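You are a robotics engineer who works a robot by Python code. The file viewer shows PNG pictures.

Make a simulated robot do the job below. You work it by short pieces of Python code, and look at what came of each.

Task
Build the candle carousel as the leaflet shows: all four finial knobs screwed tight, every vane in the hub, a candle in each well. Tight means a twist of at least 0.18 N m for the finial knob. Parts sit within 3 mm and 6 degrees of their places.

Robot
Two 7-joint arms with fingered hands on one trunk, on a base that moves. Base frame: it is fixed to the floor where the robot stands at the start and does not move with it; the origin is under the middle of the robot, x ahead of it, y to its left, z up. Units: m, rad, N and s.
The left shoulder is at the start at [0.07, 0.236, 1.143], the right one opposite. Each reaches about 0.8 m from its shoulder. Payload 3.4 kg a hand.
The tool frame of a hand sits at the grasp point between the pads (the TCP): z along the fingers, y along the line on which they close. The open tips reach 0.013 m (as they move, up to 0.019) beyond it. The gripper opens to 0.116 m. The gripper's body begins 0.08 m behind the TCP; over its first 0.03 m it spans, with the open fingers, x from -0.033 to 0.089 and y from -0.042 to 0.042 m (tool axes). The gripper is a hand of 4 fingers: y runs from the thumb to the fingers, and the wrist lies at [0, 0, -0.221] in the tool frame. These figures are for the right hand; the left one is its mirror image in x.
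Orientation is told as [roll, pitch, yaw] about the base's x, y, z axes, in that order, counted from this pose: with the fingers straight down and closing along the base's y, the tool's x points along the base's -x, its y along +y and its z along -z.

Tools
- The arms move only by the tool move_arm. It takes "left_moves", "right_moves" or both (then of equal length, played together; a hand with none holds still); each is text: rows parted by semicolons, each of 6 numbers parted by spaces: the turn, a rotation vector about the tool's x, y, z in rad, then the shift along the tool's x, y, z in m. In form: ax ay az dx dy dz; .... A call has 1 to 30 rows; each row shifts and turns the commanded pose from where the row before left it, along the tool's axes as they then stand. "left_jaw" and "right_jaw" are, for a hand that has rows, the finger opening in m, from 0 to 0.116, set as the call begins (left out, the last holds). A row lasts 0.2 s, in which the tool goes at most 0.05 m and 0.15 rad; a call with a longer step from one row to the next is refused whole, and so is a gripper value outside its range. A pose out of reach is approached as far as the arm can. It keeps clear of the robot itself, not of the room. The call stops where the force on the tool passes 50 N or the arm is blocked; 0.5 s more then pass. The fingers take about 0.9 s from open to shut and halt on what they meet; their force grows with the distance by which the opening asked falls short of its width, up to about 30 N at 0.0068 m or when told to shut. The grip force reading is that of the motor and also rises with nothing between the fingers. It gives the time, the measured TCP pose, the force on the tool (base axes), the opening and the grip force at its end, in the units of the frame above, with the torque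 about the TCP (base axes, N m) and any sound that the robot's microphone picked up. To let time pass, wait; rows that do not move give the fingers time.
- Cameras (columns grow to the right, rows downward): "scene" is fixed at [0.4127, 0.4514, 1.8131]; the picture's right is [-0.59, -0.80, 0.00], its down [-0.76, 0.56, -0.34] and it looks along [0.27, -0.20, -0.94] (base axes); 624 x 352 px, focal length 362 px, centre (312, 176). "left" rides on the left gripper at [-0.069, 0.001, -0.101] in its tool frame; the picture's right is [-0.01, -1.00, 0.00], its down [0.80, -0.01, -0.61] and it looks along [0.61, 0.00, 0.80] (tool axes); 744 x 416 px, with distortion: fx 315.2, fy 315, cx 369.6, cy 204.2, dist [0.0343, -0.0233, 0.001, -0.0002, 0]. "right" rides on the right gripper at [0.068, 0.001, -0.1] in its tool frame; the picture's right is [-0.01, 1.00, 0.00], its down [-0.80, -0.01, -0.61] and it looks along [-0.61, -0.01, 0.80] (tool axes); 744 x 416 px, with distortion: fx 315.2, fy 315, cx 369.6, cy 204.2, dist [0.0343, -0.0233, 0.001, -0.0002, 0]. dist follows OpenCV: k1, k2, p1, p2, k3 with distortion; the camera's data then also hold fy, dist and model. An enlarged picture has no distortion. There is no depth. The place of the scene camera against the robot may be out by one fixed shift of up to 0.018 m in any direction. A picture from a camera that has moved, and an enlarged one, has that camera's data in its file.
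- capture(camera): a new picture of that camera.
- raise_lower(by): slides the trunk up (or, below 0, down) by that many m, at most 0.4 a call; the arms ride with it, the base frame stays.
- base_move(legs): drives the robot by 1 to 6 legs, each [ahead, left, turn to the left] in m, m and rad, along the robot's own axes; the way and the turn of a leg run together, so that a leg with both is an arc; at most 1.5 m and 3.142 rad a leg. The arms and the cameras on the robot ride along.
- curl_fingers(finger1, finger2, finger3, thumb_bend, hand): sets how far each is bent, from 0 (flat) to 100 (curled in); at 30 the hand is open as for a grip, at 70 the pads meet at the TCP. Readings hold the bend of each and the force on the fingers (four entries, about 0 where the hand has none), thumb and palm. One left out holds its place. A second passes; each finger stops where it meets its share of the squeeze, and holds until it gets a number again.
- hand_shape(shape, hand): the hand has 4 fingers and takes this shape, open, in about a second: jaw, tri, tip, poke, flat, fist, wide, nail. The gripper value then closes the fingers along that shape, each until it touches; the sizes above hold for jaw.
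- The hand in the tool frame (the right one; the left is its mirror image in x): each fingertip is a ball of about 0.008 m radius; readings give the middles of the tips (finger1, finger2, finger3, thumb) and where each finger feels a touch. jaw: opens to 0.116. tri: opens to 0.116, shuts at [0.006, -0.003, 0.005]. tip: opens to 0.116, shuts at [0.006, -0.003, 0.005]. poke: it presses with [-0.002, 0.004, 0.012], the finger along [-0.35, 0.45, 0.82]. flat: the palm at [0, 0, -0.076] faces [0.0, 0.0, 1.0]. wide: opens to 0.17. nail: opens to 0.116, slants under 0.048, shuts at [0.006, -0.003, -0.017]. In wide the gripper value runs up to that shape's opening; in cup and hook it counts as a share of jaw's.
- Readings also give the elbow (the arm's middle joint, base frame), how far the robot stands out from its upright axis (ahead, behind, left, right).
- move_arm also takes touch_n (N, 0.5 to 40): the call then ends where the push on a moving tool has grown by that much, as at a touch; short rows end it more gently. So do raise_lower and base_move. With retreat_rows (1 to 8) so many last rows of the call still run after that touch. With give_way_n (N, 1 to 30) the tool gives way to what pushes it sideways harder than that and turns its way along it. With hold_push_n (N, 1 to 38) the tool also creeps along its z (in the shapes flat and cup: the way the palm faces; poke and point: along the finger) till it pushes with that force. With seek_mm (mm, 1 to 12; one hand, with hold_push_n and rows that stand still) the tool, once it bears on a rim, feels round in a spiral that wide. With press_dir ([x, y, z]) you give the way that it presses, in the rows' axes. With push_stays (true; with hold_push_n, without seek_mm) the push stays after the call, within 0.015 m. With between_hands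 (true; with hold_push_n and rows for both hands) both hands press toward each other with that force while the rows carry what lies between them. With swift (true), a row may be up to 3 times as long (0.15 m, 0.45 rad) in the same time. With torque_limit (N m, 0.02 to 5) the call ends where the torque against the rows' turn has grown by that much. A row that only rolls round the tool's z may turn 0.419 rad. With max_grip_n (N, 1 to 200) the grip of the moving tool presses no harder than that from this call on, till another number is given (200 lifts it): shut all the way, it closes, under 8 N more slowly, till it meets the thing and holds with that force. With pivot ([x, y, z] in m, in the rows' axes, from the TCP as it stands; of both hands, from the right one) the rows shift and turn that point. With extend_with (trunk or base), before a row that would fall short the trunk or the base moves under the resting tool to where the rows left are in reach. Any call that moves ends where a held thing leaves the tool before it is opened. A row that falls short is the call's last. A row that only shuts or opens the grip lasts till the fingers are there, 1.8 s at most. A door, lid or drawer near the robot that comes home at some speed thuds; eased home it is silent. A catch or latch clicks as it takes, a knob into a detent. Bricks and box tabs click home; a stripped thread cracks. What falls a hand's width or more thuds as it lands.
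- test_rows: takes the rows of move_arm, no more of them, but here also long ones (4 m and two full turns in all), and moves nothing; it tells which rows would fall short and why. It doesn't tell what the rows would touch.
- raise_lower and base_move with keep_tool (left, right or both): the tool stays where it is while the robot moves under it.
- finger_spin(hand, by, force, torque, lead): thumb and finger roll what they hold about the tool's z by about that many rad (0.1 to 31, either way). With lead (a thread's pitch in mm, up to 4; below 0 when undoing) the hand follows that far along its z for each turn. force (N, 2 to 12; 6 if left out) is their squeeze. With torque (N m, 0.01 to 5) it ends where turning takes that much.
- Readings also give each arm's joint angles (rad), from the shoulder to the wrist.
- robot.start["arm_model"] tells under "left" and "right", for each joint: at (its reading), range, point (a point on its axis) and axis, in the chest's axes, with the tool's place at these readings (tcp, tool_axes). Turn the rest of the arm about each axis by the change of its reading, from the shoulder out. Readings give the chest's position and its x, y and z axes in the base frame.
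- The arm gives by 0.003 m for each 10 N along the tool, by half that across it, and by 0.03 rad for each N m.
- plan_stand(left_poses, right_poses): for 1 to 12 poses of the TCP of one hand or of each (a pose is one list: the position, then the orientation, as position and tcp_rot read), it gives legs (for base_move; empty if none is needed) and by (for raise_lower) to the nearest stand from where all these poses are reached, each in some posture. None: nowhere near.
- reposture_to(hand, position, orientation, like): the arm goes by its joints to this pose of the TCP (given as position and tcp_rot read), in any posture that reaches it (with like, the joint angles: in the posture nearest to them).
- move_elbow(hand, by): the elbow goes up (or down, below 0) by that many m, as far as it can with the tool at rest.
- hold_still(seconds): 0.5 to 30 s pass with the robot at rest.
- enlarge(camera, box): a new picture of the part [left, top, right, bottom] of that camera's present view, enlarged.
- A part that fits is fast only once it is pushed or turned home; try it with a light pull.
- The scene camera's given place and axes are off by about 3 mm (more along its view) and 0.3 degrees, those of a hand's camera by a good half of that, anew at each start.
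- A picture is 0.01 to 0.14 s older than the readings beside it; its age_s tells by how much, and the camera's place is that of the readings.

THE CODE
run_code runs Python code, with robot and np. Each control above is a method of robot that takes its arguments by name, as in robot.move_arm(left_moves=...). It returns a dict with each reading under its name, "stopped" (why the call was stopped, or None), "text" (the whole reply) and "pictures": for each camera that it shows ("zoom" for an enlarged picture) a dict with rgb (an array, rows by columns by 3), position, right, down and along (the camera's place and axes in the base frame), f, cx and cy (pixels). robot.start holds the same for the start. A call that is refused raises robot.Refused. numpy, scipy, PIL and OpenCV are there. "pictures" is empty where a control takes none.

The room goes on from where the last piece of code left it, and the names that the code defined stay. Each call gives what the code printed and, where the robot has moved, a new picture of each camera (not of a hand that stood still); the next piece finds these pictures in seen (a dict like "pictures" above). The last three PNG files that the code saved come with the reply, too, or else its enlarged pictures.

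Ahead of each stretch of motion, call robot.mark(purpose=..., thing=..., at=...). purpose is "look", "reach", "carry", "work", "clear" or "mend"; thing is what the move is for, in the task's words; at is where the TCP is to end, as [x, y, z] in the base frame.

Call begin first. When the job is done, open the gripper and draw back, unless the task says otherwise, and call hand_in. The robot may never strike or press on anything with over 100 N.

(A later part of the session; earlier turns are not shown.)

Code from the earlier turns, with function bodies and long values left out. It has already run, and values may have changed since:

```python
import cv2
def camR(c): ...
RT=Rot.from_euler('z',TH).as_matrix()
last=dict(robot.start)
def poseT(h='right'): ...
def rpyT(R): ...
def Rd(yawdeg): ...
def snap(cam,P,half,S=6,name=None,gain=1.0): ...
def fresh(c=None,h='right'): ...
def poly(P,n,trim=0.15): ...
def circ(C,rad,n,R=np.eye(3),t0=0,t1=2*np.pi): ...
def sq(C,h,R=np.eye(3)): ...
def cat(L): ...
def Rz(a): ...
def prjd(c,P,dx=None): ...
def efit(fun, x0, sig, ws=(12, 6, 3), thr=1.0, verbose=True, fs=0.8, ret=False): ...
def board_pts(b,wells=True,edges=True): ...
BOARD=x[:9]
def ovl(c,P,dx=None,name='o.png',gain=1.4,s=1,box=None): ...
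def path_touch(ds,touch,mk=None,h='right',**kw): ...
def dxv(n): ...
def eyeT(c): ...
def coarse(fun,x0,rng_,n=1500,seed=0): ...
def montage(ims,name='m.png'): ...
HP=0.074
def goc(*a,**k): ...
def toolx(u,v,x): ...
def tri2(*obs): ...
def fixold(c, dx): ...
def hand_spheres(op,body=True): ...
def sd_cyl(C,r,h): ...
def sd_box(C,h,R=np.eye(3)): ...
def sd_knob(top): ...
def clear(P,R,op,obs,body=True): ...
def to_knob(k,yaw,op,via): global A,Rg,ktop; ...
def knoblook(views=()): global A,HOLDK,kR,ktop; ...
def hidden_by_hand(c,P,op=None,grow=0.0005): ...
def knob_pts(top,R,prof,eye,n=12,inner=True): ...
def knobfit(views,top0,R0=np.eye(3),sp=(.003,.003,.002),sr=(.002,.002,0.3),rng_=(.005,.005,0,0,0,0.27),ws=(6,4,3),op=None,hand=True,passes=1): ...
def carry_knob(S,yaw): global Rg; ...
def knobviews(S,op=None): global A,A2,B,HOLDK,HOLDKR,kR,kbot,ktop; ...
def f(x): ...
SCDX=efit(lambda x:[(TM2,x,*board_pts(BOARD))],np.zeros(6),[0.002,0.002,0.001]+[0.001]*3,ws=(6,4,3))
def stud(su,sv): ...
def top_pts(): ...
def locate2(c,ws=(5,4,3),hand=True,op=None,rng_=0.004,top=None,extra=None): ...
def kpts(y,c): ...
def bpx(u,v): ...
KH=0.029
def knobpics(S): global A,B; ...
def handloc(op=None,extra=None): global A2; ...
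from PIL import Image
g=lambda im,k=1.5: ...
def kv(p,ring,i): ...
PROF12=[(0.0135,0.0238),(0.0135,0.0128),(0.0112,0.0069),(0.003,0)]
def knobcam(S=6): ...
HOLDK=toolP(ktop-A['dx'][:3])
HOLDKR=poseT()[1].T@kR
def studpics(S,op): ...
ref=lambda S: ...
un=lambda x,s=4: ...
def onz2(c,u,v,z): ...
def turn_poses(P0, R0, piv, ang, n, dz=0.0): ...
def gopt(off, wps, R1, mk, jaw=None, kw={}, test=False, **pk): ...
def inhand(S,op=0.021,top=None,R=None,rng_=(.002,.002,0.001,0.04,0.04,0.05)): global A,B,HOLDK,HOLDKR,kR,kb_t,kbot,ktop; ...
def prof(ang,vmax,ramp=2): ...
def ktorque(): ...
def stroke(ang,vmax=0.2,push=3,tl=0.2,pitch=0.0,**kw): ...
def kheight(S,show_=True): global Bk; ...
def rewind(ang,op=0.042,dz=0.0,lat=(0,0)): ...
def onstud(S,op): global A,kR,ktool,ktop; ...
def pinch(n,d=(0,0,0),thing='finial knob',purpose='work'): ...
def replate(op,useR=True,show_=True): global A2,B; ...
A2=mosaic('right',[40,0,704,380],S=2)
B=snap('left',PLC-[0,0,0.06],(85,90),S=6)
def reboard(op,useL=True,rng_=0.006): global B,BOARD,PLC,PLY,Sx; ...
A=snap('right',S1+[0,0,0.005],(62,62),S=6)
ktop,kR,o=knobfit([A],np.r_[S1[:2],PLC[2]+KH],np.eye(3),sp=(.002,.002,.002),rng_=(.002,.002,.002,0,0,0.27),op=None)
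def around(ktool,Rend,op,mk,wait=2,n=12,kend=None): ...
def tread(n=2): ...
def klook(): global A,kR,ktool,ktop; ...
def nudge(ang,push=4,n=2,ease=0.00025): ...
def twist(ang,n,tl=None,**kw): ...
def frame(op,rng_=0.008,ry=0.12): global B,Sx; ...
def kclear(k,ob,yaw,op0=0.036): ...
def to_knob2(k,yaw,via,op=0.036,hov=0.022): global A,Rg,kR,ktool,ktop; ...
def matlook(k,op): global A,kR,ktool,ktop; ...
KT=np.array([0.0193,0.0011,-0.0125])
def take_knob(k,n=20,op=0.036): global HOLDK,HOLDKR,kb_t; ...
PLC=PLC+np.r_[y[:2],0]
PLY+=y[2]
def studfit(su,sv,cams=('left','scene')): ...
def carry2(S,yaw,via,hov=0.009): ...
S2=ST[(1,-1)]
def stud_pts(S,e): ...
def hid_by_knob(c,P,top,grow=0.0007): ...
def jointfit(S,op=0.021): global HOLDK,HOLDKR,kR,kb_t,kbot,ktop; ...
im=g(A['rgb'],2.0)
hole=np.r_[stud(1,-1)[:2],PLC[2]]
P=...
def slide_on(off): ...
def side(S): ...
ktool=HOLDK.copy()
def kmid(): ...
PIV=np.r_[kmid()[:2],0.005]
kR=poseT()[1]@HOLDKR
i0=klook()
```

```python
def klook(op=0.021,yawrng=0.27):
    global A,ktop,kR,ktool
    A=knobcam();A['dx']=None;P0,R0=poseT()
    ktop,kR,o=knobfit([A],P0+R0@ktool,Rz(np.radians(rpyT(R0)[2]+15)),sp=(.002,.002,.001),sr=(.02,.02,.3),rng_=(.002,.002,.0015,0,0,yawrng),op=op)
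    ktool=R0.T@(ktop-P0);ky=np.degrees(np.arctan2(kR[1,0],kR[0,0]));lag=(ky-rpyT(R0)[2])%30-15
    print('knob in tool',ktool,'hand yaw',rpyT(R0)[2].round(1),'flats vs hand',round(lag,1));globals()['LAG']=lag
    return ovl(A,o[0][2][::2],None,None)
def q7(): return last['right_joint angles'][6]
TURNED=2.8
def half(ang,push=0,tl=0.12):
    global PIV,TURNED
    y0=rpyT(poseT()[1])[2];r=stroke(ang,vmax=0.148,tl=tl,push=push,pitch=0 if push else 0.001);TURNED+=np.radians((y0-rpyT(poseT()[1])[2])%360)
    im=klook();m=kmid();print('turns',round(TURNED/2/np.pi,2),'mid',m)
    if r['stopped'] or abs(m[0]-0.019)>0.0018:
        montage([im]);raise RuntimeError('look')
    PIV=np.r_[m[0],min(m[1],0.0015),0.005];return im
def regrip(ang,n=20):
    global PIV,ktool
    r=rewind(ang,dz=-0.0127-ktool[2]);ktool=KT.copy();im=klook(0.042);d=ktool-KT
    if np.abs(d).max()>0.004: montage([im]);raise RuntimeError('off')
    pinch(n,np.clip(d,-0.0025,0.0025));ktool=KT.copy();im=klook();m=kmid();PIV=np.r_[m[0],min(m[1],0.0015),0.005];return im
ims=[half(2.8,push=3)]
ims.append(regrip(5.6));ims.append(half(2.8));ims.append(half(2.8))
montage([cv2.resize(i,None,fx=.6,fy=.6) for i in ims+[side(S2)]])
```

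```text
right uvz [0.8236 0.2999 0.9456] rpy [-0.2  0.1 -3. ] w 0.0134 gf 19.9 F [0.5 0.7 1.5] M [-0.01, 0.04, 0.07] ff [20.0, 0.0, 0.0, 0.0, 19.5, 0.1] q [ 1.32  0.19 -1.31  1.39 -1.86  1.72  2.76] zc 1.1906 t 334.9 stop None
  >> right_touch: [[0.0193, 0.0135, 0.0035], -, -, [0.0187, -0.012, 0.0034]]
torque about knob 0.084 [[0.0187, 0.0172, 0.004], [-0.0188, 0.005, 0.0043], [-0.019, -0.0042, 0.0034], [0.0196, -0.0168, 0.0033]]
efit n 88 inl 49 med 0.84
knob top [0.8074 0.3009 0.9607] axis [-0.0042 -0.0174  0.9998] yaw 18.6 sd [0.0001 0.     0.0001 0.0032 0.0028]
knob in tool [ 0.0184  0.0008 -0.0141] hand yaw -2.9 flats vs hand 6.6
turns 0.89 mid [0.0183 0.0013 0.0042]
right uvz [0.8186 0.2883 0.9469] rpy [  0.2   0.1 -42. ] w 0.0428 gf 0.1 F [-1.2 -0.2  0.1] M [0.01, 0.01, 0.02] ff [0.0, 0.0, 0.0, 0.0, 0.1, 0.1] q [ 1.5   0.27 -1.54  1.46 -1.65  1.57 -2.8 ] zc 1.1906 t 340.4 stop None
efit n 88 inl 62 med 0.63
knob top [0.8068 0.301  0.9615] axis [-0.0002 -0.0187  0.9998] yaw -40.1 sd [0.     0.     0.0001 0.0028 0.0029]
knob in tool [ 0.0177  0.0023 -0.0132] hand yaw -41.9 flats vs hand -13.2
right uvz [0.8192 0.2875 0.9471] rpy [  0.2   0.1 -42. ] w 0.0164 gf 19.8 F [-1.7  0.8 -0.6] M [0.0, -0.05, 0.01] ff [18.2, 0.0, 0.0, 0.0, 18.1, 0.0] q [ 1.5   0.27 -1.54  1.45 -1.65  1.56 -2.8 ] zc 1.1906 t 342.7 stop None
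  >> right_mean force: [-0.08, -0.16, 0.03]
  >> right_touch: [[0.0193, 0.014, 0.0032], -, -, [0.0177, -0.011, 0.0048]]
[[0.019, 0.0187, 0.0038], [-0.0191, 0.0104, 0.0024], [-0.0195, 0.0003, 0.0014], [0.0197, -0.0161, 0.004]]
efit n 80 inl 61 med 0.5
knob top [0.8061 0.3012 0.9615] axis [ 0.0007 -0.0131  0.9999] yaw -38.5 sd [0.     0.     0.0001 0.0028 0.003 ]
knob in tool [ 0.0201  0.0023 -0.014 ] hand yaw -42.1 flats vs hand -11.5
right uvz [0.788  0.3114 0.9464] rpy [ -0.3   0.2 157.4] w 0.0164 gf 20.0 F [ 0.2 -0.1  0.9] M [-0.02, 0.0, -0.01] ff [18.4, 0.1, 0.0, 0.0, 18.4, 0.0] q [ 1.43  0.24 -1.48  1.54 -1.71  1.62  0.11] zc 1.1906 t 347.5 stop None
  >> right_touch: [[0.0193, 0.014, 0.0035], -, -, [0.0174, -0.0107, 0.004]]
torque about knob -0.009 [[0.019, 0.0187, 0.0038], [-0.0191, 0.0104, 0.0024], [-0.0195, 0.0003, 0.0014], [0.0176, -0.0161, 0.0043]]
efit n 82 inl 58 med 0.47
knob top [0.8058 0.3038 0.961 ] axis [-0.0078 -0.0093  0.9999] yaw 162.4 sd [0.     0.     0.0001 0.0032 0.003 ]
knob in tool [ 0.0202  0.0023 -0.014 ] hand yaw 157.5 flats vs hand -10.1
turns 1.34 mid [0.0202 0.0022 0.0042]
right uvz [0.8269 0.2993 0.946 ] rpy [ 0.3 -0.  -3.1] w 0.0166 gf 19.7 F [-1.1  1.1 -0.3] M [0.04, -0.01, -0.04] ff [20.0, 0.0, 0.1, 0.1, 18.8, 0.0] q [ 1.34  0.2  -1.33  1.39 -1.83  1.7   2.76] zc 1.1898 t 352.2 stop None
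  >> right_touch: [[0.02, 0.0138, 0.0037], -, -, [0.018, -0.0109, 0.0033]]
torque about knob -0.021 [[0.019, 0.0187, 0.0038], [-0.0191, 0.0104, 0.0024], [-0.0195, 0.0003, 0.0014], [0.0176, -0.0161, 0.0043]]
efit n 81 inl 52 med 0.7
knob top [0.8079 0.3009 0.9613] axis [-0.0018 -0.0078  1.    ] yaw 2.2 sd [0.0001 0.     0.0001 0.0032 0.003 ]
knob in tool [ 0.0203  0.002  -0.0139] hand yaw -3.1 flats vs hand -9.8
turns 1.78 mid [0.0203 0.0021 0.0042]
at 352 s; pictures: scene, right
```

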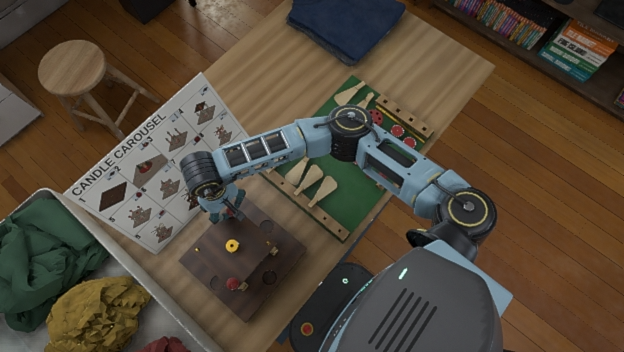

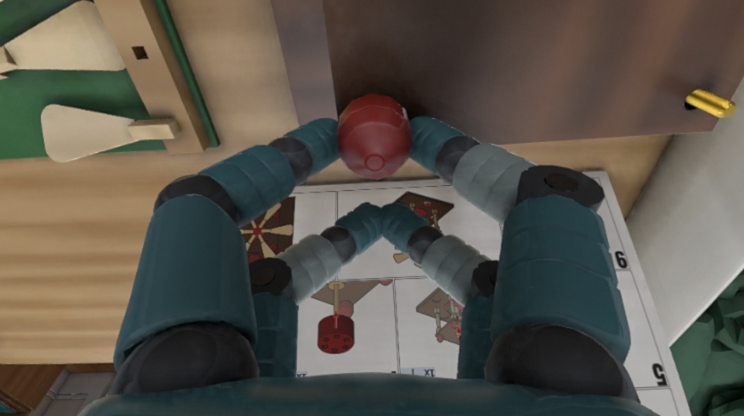

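```python
r=rewind(5.6,dz=-0.0127-ktool[2]);ktool=KT.copy();im=klook(0.042)
def kgap(S):
    c=snap('left',S+[0,0,0.002],(40,40),S=6);c['dx']=B['dx'].copy();Rc=RT.T@camR(c);d0=c['dx'].copy()
    P,T=cat([poly(sq(PLC,HP,Rz(PLY)),70,0.01),circ(PLC+[0,0,0.018],0.014,24)]);top=np.r_[S[:2],PLC[2]+KH+0.001]
    uv=prjd(c,P,d0);Hh,Ww=c['rgb'].shape[:2];m=(uv[:,0]>12)&(uv[:,1]>12)&(uv[:,0]<Ww-12)&(uv[:,1]<Hh-12)&~hidden_by_hand(c,P,0.042,0.002)&~hid_by_knob(c,P,top);P,T=P[m],T[m]
    f=lambda x:[(c,d0+np.r_[Rc@[x[0],x[1],0],0,0,0],P,T)]
    x=coarse(f,np.zeros(2),(.003,.003),n=800);x=efit(f,x,[.002,.002],ws=(3,2),verbose=False);c['dx']=f(x)[0][1]
    Pk,Tk=knob_pts(top,kR,PROF12,eyeT(c));m=~hidden_by_hand(c,Pk,0.042,0.001);Pk,Tk=Pk[m],Tk[m]
    f2=lambda x:[(c,c['dx'],Pk+Rc[:,0]*x[0]+[0,0,x[1]],Tk)]
    x=coarse(f2,np.zeros(2),(.003,.004),n=1000);x=efit(f2,x,[.002,.003],ws=(3,2),verbose=False);print('gap mm',round(1+x[1]*1e3,2),'side',round(x[0]*1e3,2))
    return ovl(c,np.vstack([P,f2(x)[0][2][::2]]),c['dx'],None,gain=1.8,s=1.5)[::-1,::-1]
montage([im,kgap(S2),side(S2)])
```

```text
right uvz [0.8192 0.2866 0.9494] rpy [  0.    0.  -42.3] w 0.0428 gf 0.1 F [ 0.2 -0.6  0.7] M [0.0, 0.03, 0.02] ff [0.0, 0.2, 0.0, 0.0, 0.0, 0.0] q [ 1.5   0.27 -1.54  1.45 -1.64  1.57 -2.8 ] zc 1.1898 t 357.4 stop None
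efit n 90 inl 63 med 0.56
knob top [0.8072 0.3002 0.9599] axis [ 0.0072 -0.015   0.9999] yaw -26.9 sd [0.     0.     0.0001 0.0026 0.0028]
knob in tool [ 0.0196  0.0026 -0.0108] hand yaw -42.1 flats vs hand 0.2
gap mm 1.62 side -0.45
at 357 s; pictures: scene, right
```

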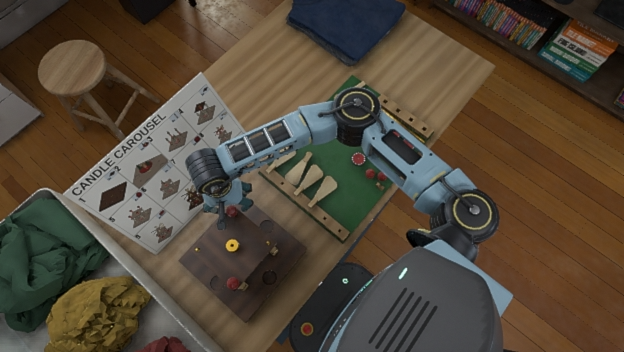

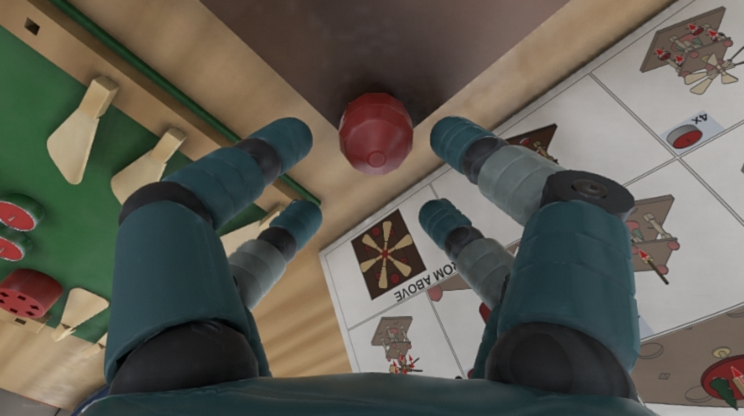

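View /workdir/runs/start0/m.png

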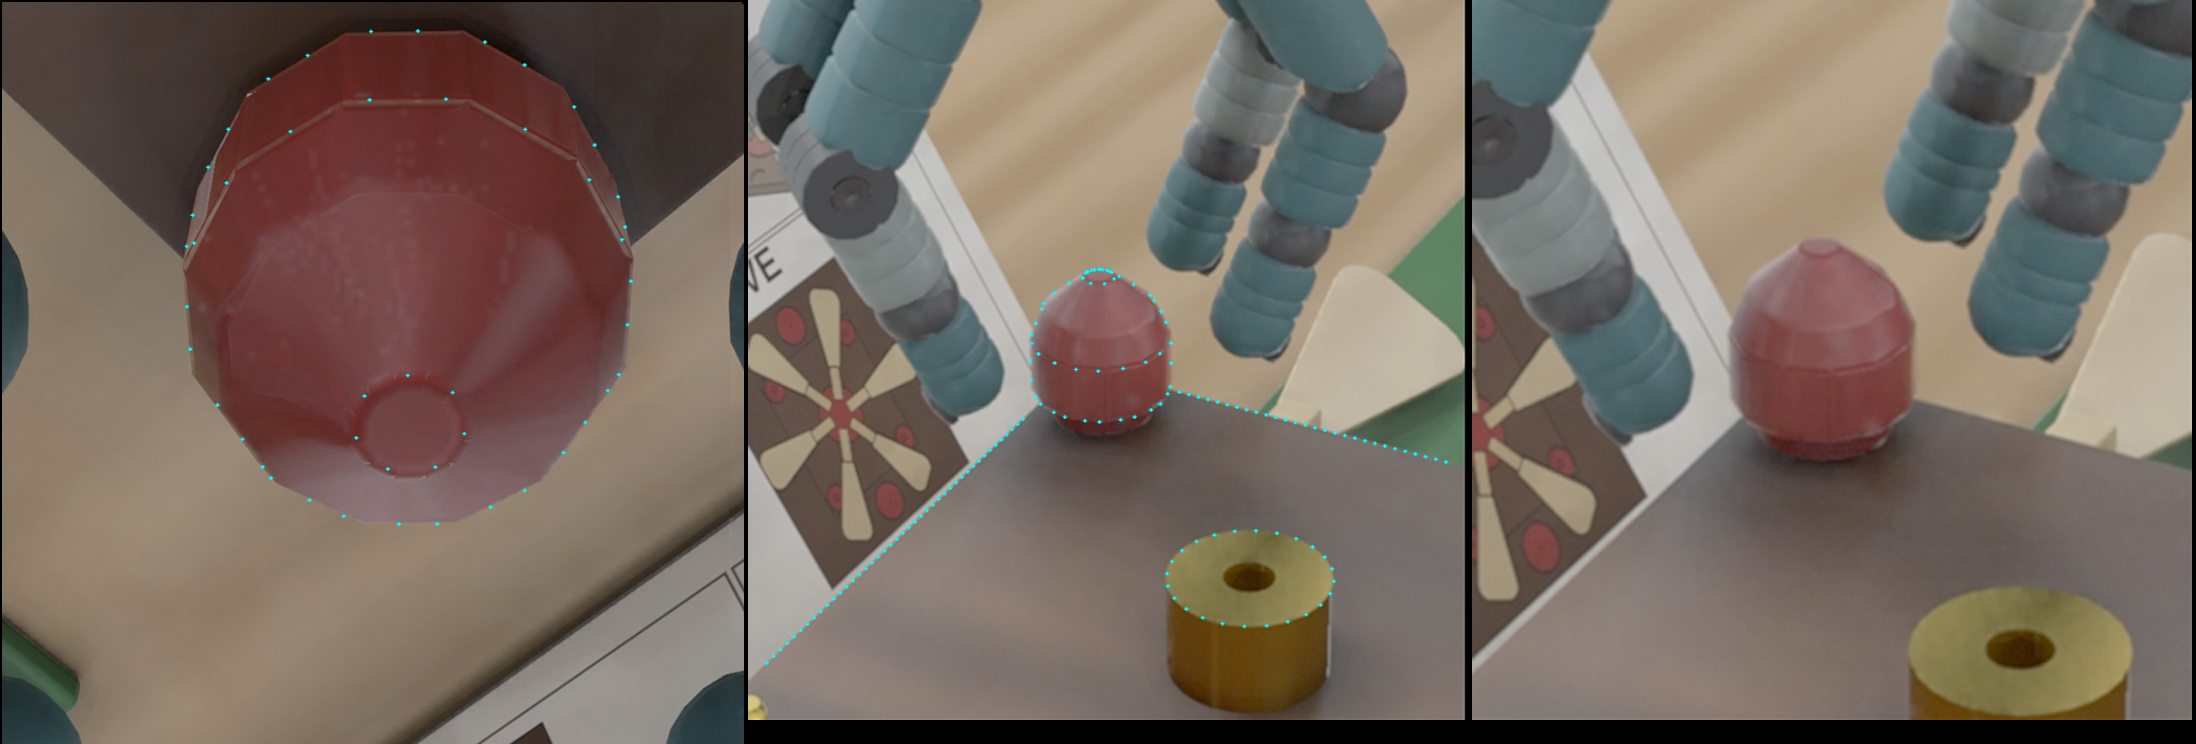

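```python
def repinch(n):
    global PIV,ktool
    d=ktool-KT;pinch(n,np.clip(d*0.7,-0.0025,0.0025));ktool=KT.copy();im=klook();m=kmid();PIV=np.r_[m[0],min(m[1],0.0015),0.005];return im
ims=[repinch(20)];ims.append(half(2.8,tl=0.1));ims.append(half(2.8,tl=0.1))
r=rewind(5.0,dz=-0.0127-ktool[2]-0.0008);ktool=KT.copy();im=klook(0.042)
montage([im,kgap(S2)])
```

```text
right uvz [0.8215 0.2875 0.9473] rpy [  0.1  -0.  -42.4] w 0.0146 gf 20.0 F [-0.9 -0.5  0.1] M [0.0, -0.02, -0.03] ff [17.9, 0.0, 0.1, 0.1, 17.9, 0.0] q [ 1.5   0.26 -1.54  1.44 -1.64  1.57 -2.8 ] zc 1.1898 t 360.3 stop None
  >> right_mean force: [0.16, 0.37, 0.26]
  >> right_touch: [[0.0193, 0.0124, 0.0038], -, -, [0.0182, -0.0124, 0.0027]]
[[0.0189, 0.0173, 0.0039], [-0.0191, 0.0027, 0.0041], [-0.0189, -0.0075, 0.0036], [0.0178, -0.018, 0.0033]]
efit n 87 inl 67 med 0.55
knob top [0.8075 0.3005 0.9595] axis [ 0.0025 -0.0151  0.9999] yaw -25.0 sd [0.     0.     0.0001 0.0027 0.003 ]
knob in tool [ 0.0196  0.0006 -0.0126] hand yaw -42.2 flats vs hand 2.2
right uvz [0.7879 0.3107 0.9462] rpy [  0.3  -0.2 157.4] w 0.0144 gf 20.1 F [-0.4  0.1  0.2] M [0.04, -0.02, 0.01] ff [18.1, 0.1, 0.0, 0.0, 18.4, 0.0] q [ 1.41  0.23 -1.46  1.53 -1.73  1.64  0.11] zc 1.192 t 365.0 stop None
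  >> right_touch: [[0.0191, 0.0134, 0.0033], -, -, [0.018, -0.0135, 0.0033]]
torque about knob 0.012 [[0.0189, 0.0173, 0.0039], [-0.0191, 0.0027, 0.0041], [-0.0189, -0.0075, 0.0036], [0.0172, -0.0172, 0.0035]]
efit n 86 inl 60 med 0.51
knob top [0.8053 0.3021 0.9603] axis [-0.0086 -0.0054  0.9999] yaw 177.0 sd [0.     0.     0.0001 0.0031 0.0028]
knob in tool [ 0.0197  0.001  -0.0129] hand yaw 157.4 flats vs hand 4.6
turns 2.23 mid [0.0198 0.0009 0.0042]
right uvz [0.826  0.2998 0.9463] rpy [ 0.1 -0.3 -3.5] w 0.0143 gf 20.3 F [ 0.4  1.6 -0.3] M [0.08, -0.01, 0.02] ff [18.5, 0.0, 0.0, 0.1, 18.1, 0.0] q [ 1.33  0.2  -1.32  1.38 -1.85  1.71  2.77] zc 1.192 t 369.7 stop None
  >> right_touch: [[0.0193, 0.0123, 0.0034], -, -, [0.0177, -0.0131, 0.003]]
torque about knob 0.051 [[0.0189, 0.0173, 0.0039], [-0.0191, 0.0027, 0.0041], [-0.0189, -0.0075, 0.0036], [0.0172, -0.0172, 0.0035]]
efit n 88 inl 55 med 0.7
knob top [0.8084 0.3015 0.96  ] axis [ 0.0003 -0.011   0.9999] yaw 16.2 sd [0.0001 0.     0.0001 0.0035 0.0029]
knob in tool [ 0.0198  0.0007 -0.0125] hand yaw -3.4 flats vs hand 4.6
turns 2.68 mid [0.0199 0.0008 0.0042]
right uvz [0.8101 0.2823 0.9471] rpy [ -0.3  -0.1 -76.9] w 0.0429 gf 0.1 F [1.2 0.2 1. ] M [0.01, 0.02, 0.0] ff [0.1, 0.0, 0.1, 0.1, 0.0, 0.1] q [ 1.48  0.3  -1.53  1.51 -1.66  1.58 -2.17] zc 1.192 t 374.7 stop None
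efit n 89 inl 67 med 0.54
knob top [0.8058 0.3011 0.9588] axis [ 0.0056 -0.0144  0.9999] yaw -43.1 sd [0.     0.     0.0001 0.0029 0.003 ]
knob in tool [ 0.0198  0.0025 -0.0121] hand yaw -76.8 flats vs hand -11.3
gap mm 0.47 side -0.56
at 375 s; pictures: scene, right, m.png
```

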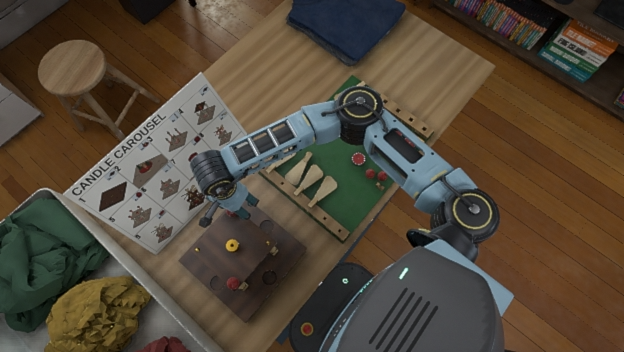

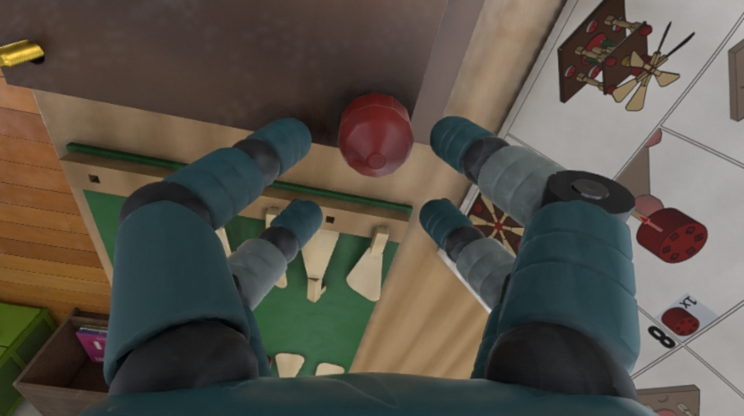

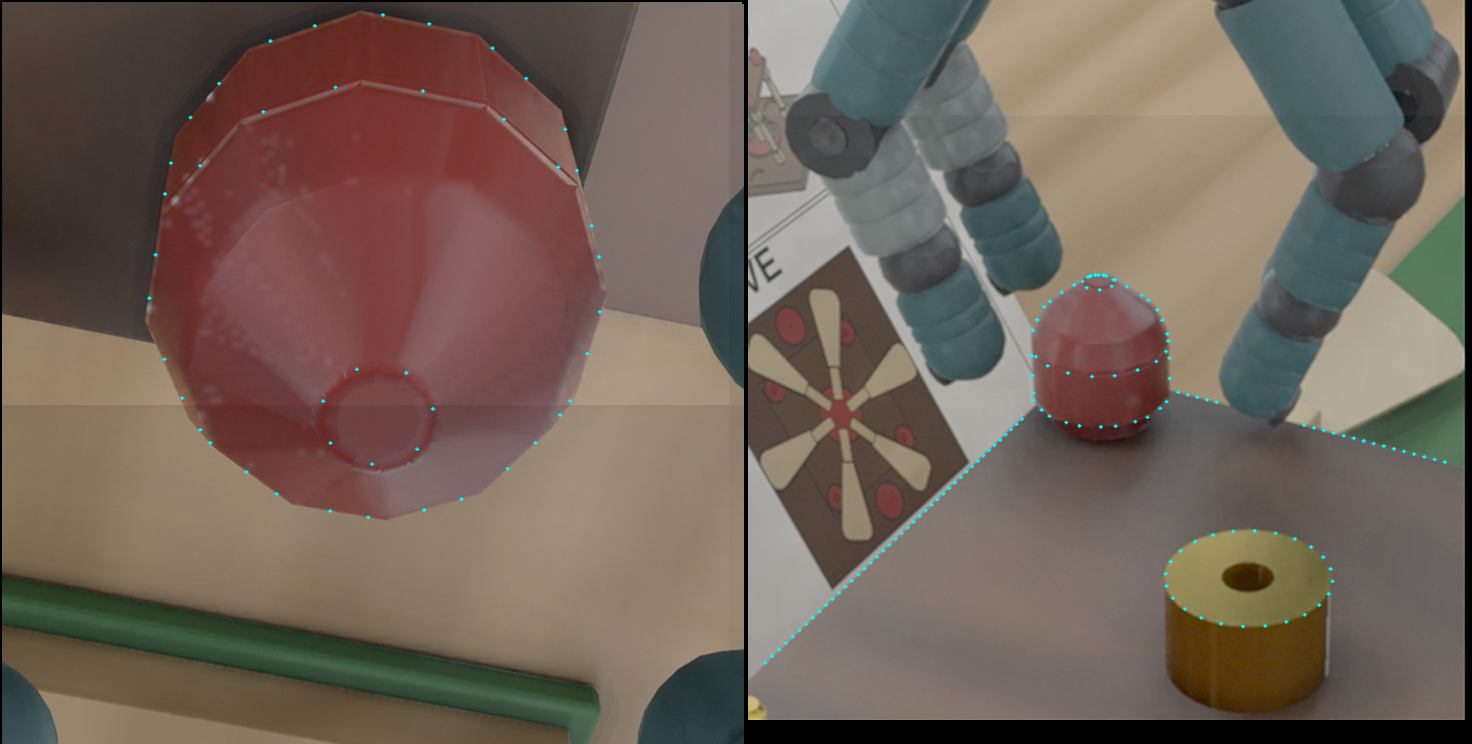

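```python
def seat(ang,tl=0.09,vmax=0.13):
    global PIV,TURNED
    y0=rpyT(poseT()[1])[2];r=stroke(ang,vmax=vmax,tl=tl,push=0,pitch=0.001);TURNED+=np.radians((y0-rpyT(poseT()[1])[2])%360)
    im=klook();m=kmid();print('turns',round(TURNED/2/np.pi,2),'mid',m);PIV=np.r_[m[0],min(m[1],0.0015),0.005]
    return im,bool(r['stopped']) or abs(m[0]-0.019)>0.0015 or ktorque()>0.1
ims=[repinch(32)]
im,st=seat(1.9);ims.append(im)
if not st: im,st=seat(1.2);ims.append(im)
montage([cv2.resize(i,None,fx=.7,fy=.7) for i in ims])
```

```text
right uvz [0.8126 0.2808 0.9481] rpy [ -0.1   0.2 -77.3] w 0.0 gf 29.7 F [ 2.4 -6.9  5.7] M [0.04, 0.0, -0.06] ff [0.0, 0.0, 0.0, 0.0, 0.0, 0.0] q [ 1.48  0.3  -1.53  1.5  -1.66  1.58 -2.17] zc 1.1926 t 379.1 stop None
  >> right_mean force: [4.55, -5.68, 5.11]
[[0.0187, 0.0056, 0.0035], [-0.0185, 0.0032, 0.0038], [-0.0187, -0.0042, 0.0041], [0.0179, -0.0006, 0.0014]]
efit n 31 inl 14 med 1.29
knob top [0.8073 0.2986 0.9612] axis [0.0172 0.0226 0.9996] yaw -50.3 sd [0.0001 0.0001 0.0003 0.0051 0.005 ]
knob in tool [ 0.0195 -0.0004 -0.0124] hand yaw -77.2 flats vs hand 11.9
right uvz [0.7978 0.2824 0.9486] rpy [  -0.2   -0.1 -119.4] w 0.0 gf 29.8 F [-1.2 -3.6  1.7] M [0.08, 0.03, 0.02] ff [0.0, 0.0, 0.0, 0.1, 0.0, 0.0] q [ 1.47  0.32 -1.52  1.56 -1.67  1.59 -1.39] zc 1.1941 t 381.2 stop stopped in row 9 (right hand): the held thing left the tool; the commanded pose is now the measured one
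  >> stopped in row 9 (right hand): the held thing left the tool; the commanded pose is now the measured one
torque about knob 0.032 [[0.019, 0.0055, 0.0044], [-0.0185, 0.0032, 0.0038], [-0.0191, -0.0046, 0.0049], [0.0185, 0.0, 0.0022]]
efit n 38 inl 22 med 0.84
knob top [0.8049 0.3    0.9628] axis [-0.0197  0.0102  0.9998] yaw -102.3 sd [0.0001 0.0001 0.0002 0.0054 0.0044]
knob in tool [ 0.0195 -0.0021 -0.0145] hand yaw -119.3 flats vs hand 2.0
turns 2.79 mid [ 0.0196 -0.0016  0.0042]
at 381 s; pictures: scene, right, m.png
```

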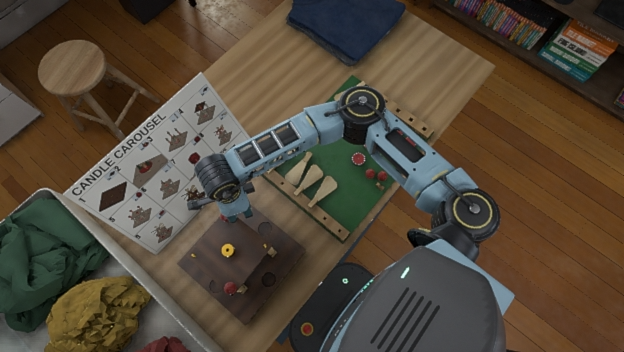

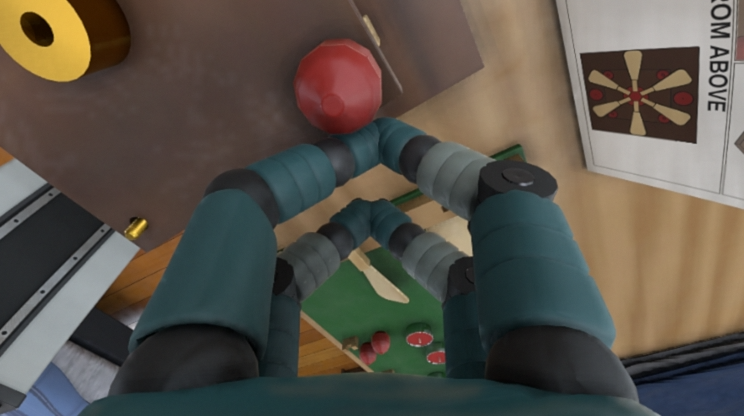

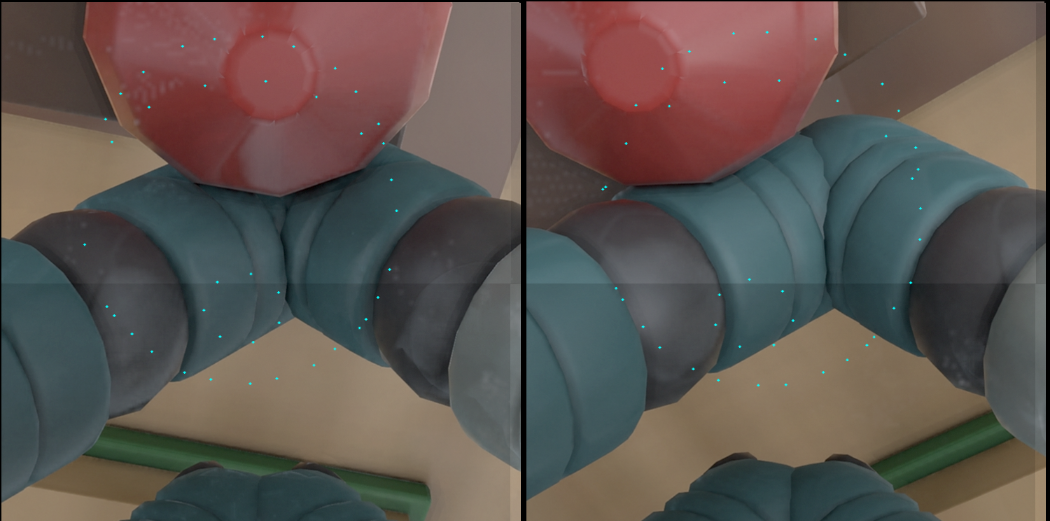

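```python
B=snap('left',PLC-[0,0,0.06],(125,125),S=5)
Sx=snap('scene',PLC-[0,0,0.08],(75,75),S=6);Sx['dx']=SCDX.copy()
Pb=np.vstack([board_pts(BOARD)[0][80:],top_pts()[0]])
i0=ovl(B,Pb,None,None,gain=1.7);i1=ovl(Sx,Pb,SCDX,None,gain=1.7)
Image.fromarray(i0[::-1,::-1]).save('a.png');Image.fromarray(i1).save('b.png')
```

```text
at 381 s; pictures: a.png, b.png
```

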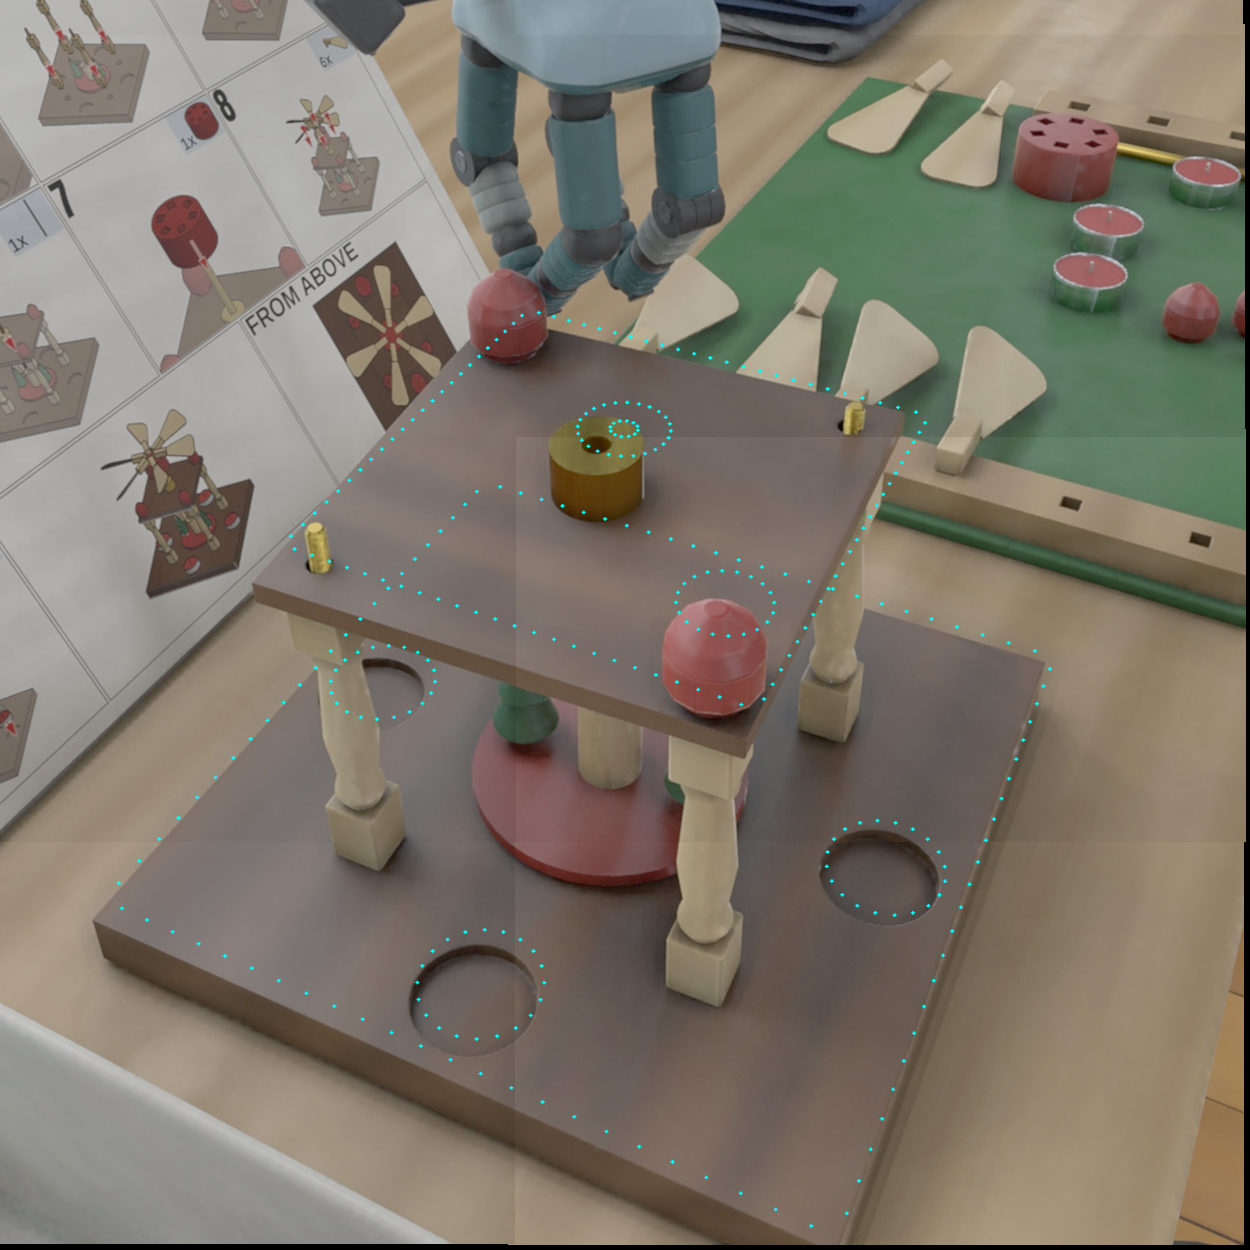

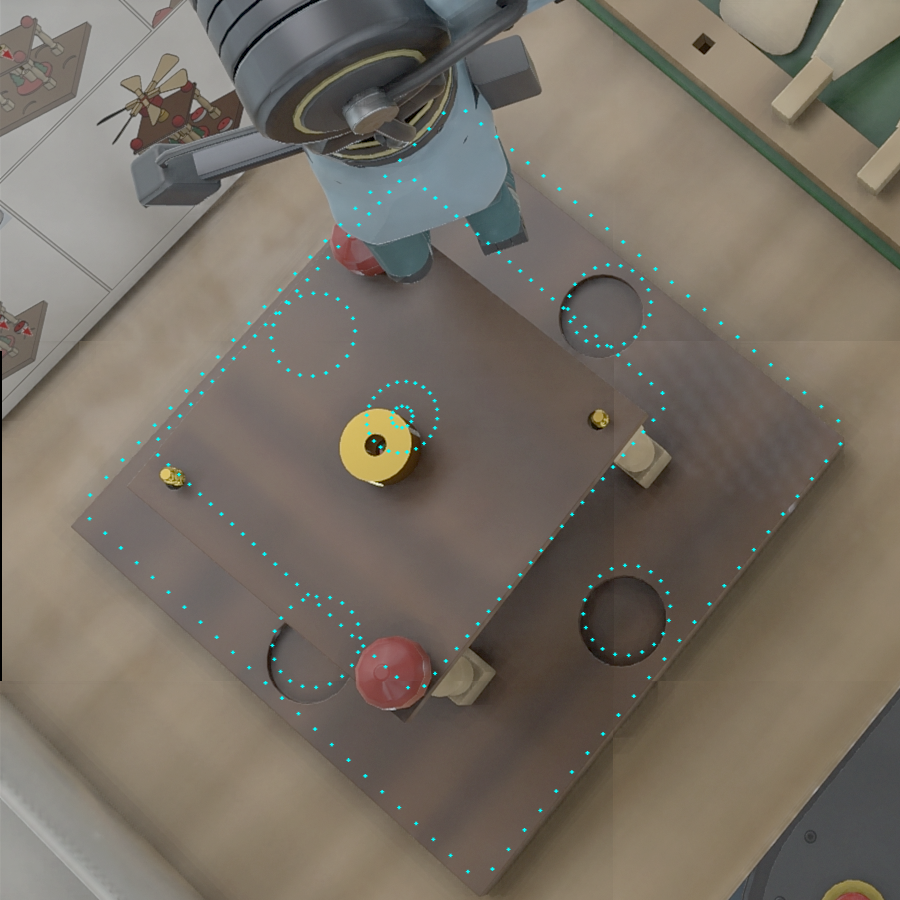

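```python
P0,R0=poseT();d=np.array([-0.001,-0.014,0.0])
r=goc([P0+d],None,vmax=0.003,mk=('mend','top plate'))
A['dx']=None
x,y=frame(None,rng_=0.012,ry=0.06)
```

```text
right uvz [0.7959 0.27   0.9475] rpy [  -0.3   -0.2 -119.2] w 0.0 gf 29.8 F [ 0.  -0.8  0.9] M [0.0, -0.02, 0.03] ff [0.0, 0.0, 0.1, 0.1, 0.0, 0.1] q [ 1.46  0.36 -1.52  1.6  -1.66  1.59 -1.4 ] zc 1.191 t 382.8 stop None
efit n 236 inl 187 med 0.45
board moved [-0.0016  0.0062] 0.84 left dx [-0.0007  0.0001 -0.0005 -0.0007  0.001   0.0001]
efit n 234 inl 146 med 0.81
plate moved [-0.0013  0.0073] 2.12
at 383 s; pictures: scene, right, m.png
```

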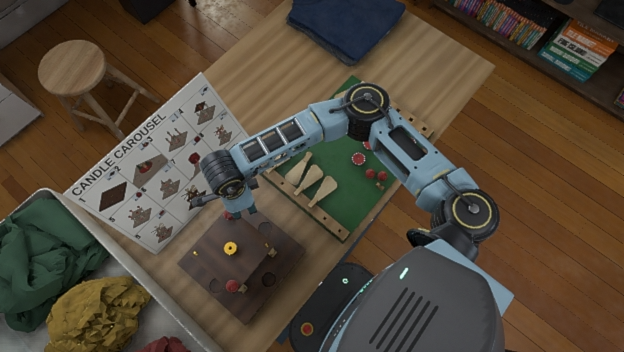

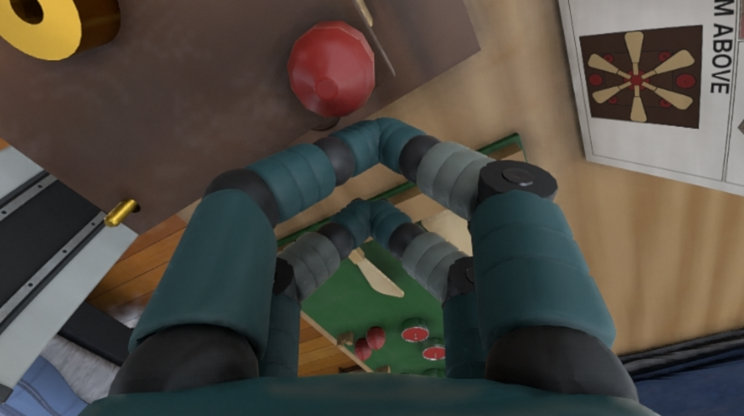

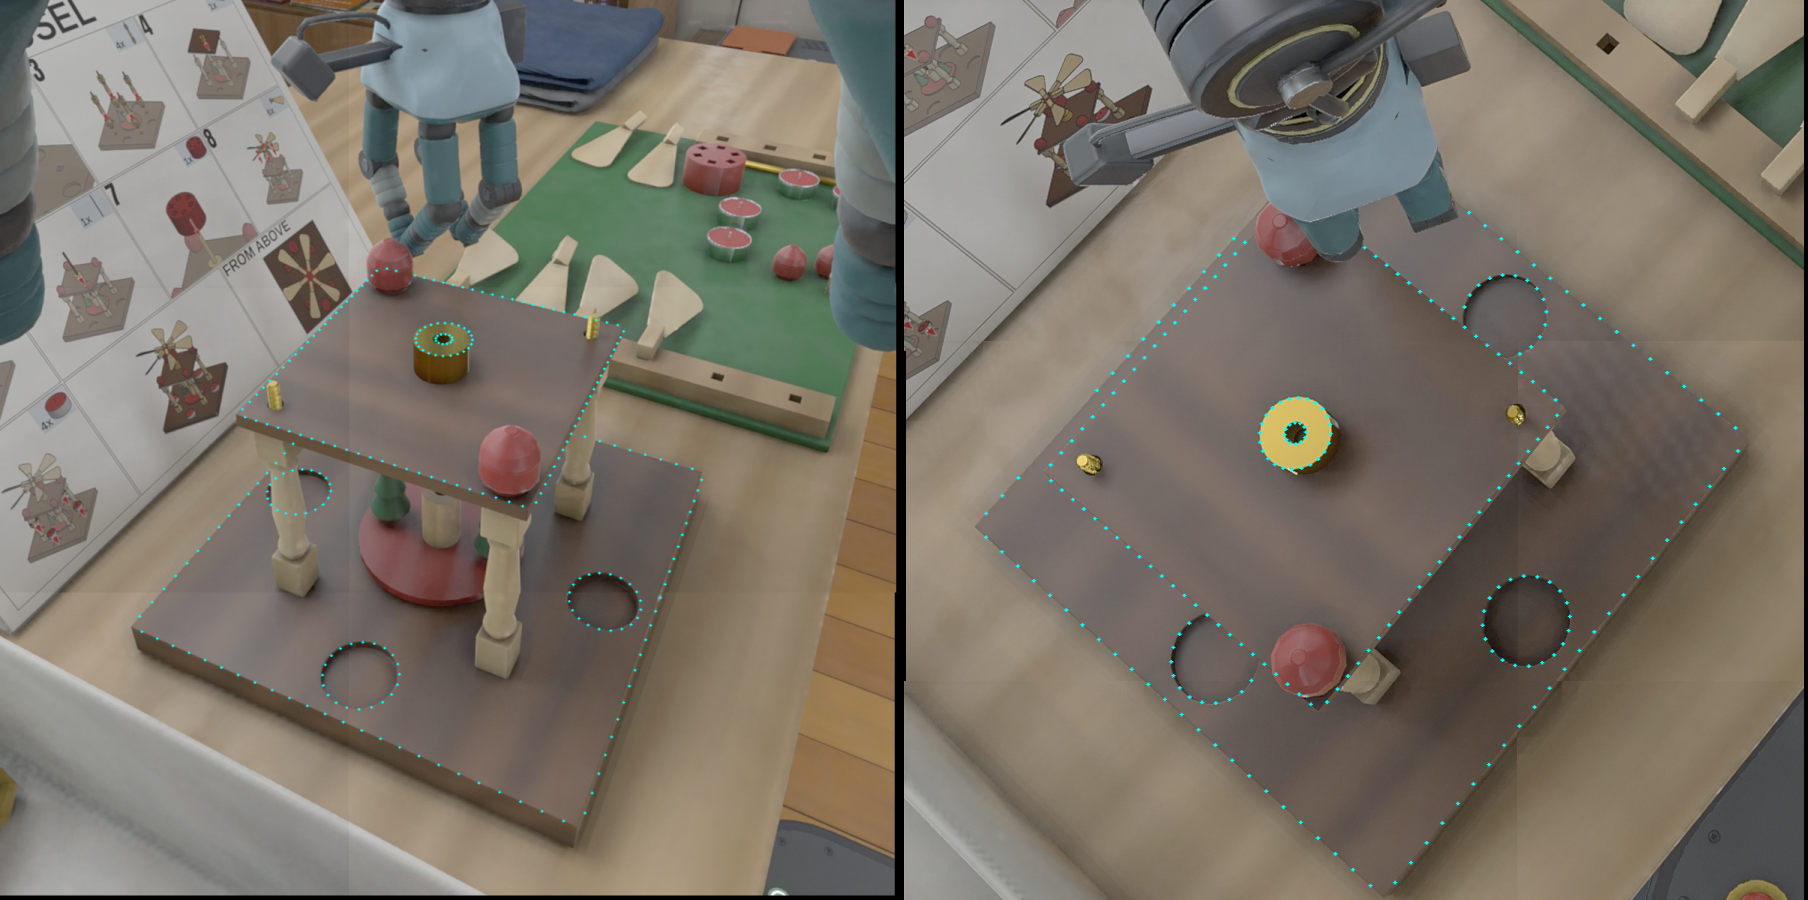

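```python
BOARD[:2]+=x[:2];BOARD[3]+=x[2];PLC=PLC+np.r_[y[:2],0];PLY+=y[2];print('plate vs board',PLC[:2]-BOARD[:2],np.degrees(PLY-BOARD[3]))
S2=stud(1,-1)
A=snap('right',S2+[0,0,0.005],(62,62),S=6);fresh(A);Pt,Rt_=handloc()
ktop,kR,o=knobfit([A],np.r_[S2[:2],PLC[2]+KH],np.eye(3),sp=(.002,.002,.002),rng_=(.003,.003,.002,0,0,0.27),op=None)
ktool=Rt_.T@(ktop-Pt);ky=np.degrees(np.arctan2(kR[1,0],kR[0,0]));print(ktool,'gap',ktop[2]-KH-PLC[2],A['dx'],'vertex yaw',ky)
KT=np.array([0.0184,0.0012,-0.0130])
yaw0=rpyT(poseT()[1])[2];lag=(ky-yaw0)%30-15;print('lag now',lag)
montage([ovl(A,o[0][2],A['dx'],None)])
```

```text
plate vs board [ 0.0006 -0.0003] 0.8656927146509994
efit n 39 inl 31 med 0.28
efit n 92 inl 76 med 0.53
knob top [0.8049 0.3119 0.9591] axis [-0.0009  0.0046  1.    ] yaw -12.4 sd [0.     0.     0.0001 0.0016 0.0015]
[ 0.0422 -0.011  -0.0123] gap -6.460138290687034e-05 [-0.0017  0.0012 -0.001  -0.0006 -0.0004  0.0002] vertex yaw -12.42924249294381
lag now 1.7829871069105252
at 383 s; pictures: m.png
```

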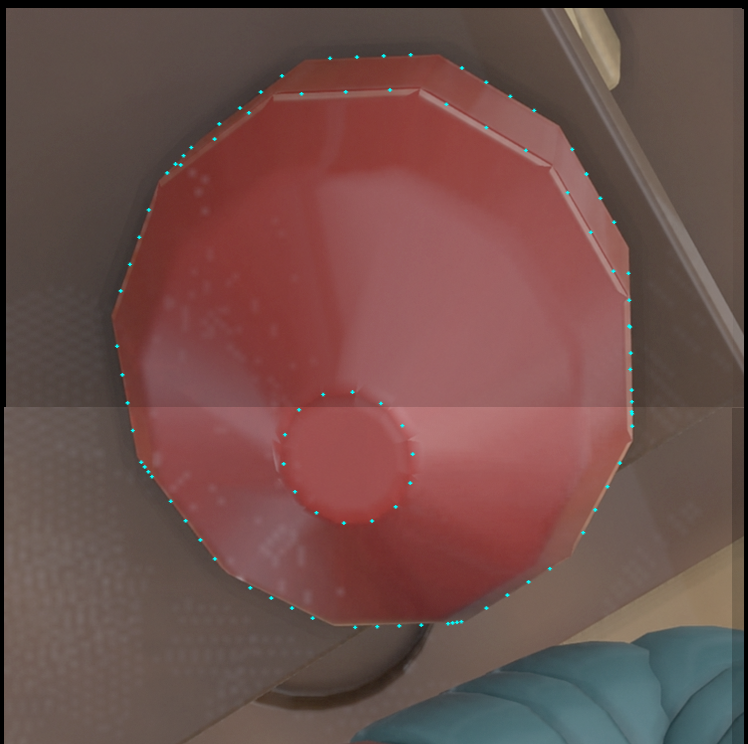

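```python
r=around(ktool,Rd(-114.4),0.038,('mend','finial knob'),wait=2,n=7)
ktool=KT.copy();im=klook(0.038);montage([im,kgap(S2)])
```

```text
right uvz [0.7985 0.2945 0.946 ] rpy [  -0.2    0.2 -114.6] w 0.0372 gf 0.1 F [-0.3  0.3 -0.5] M [-0.03, 0.0, 0.01] ff [0.0, 0.0, 0.1, 0.0, 0.1, 0.1] q [ 1.47  0.28 -1.52  1.53 -1.67  1.58 -1.46] zc 1.191 t 385.8 stop None
efit n 92 inl 64 med 0.57
knob top [0.8071 0.3121 0.9606] axis [0.003  0.0031 1.    ] yaw -102.4 sd [0.     0.     0.0001 0.0029 0.0026]
knob in tool [ 0.0193  0.0008 -0.0132] hand yaw -114.4 flats vs hand -3.0
gap mm -0.7 side -0.3
at 386 s; pictures: scene, right, m.png
```

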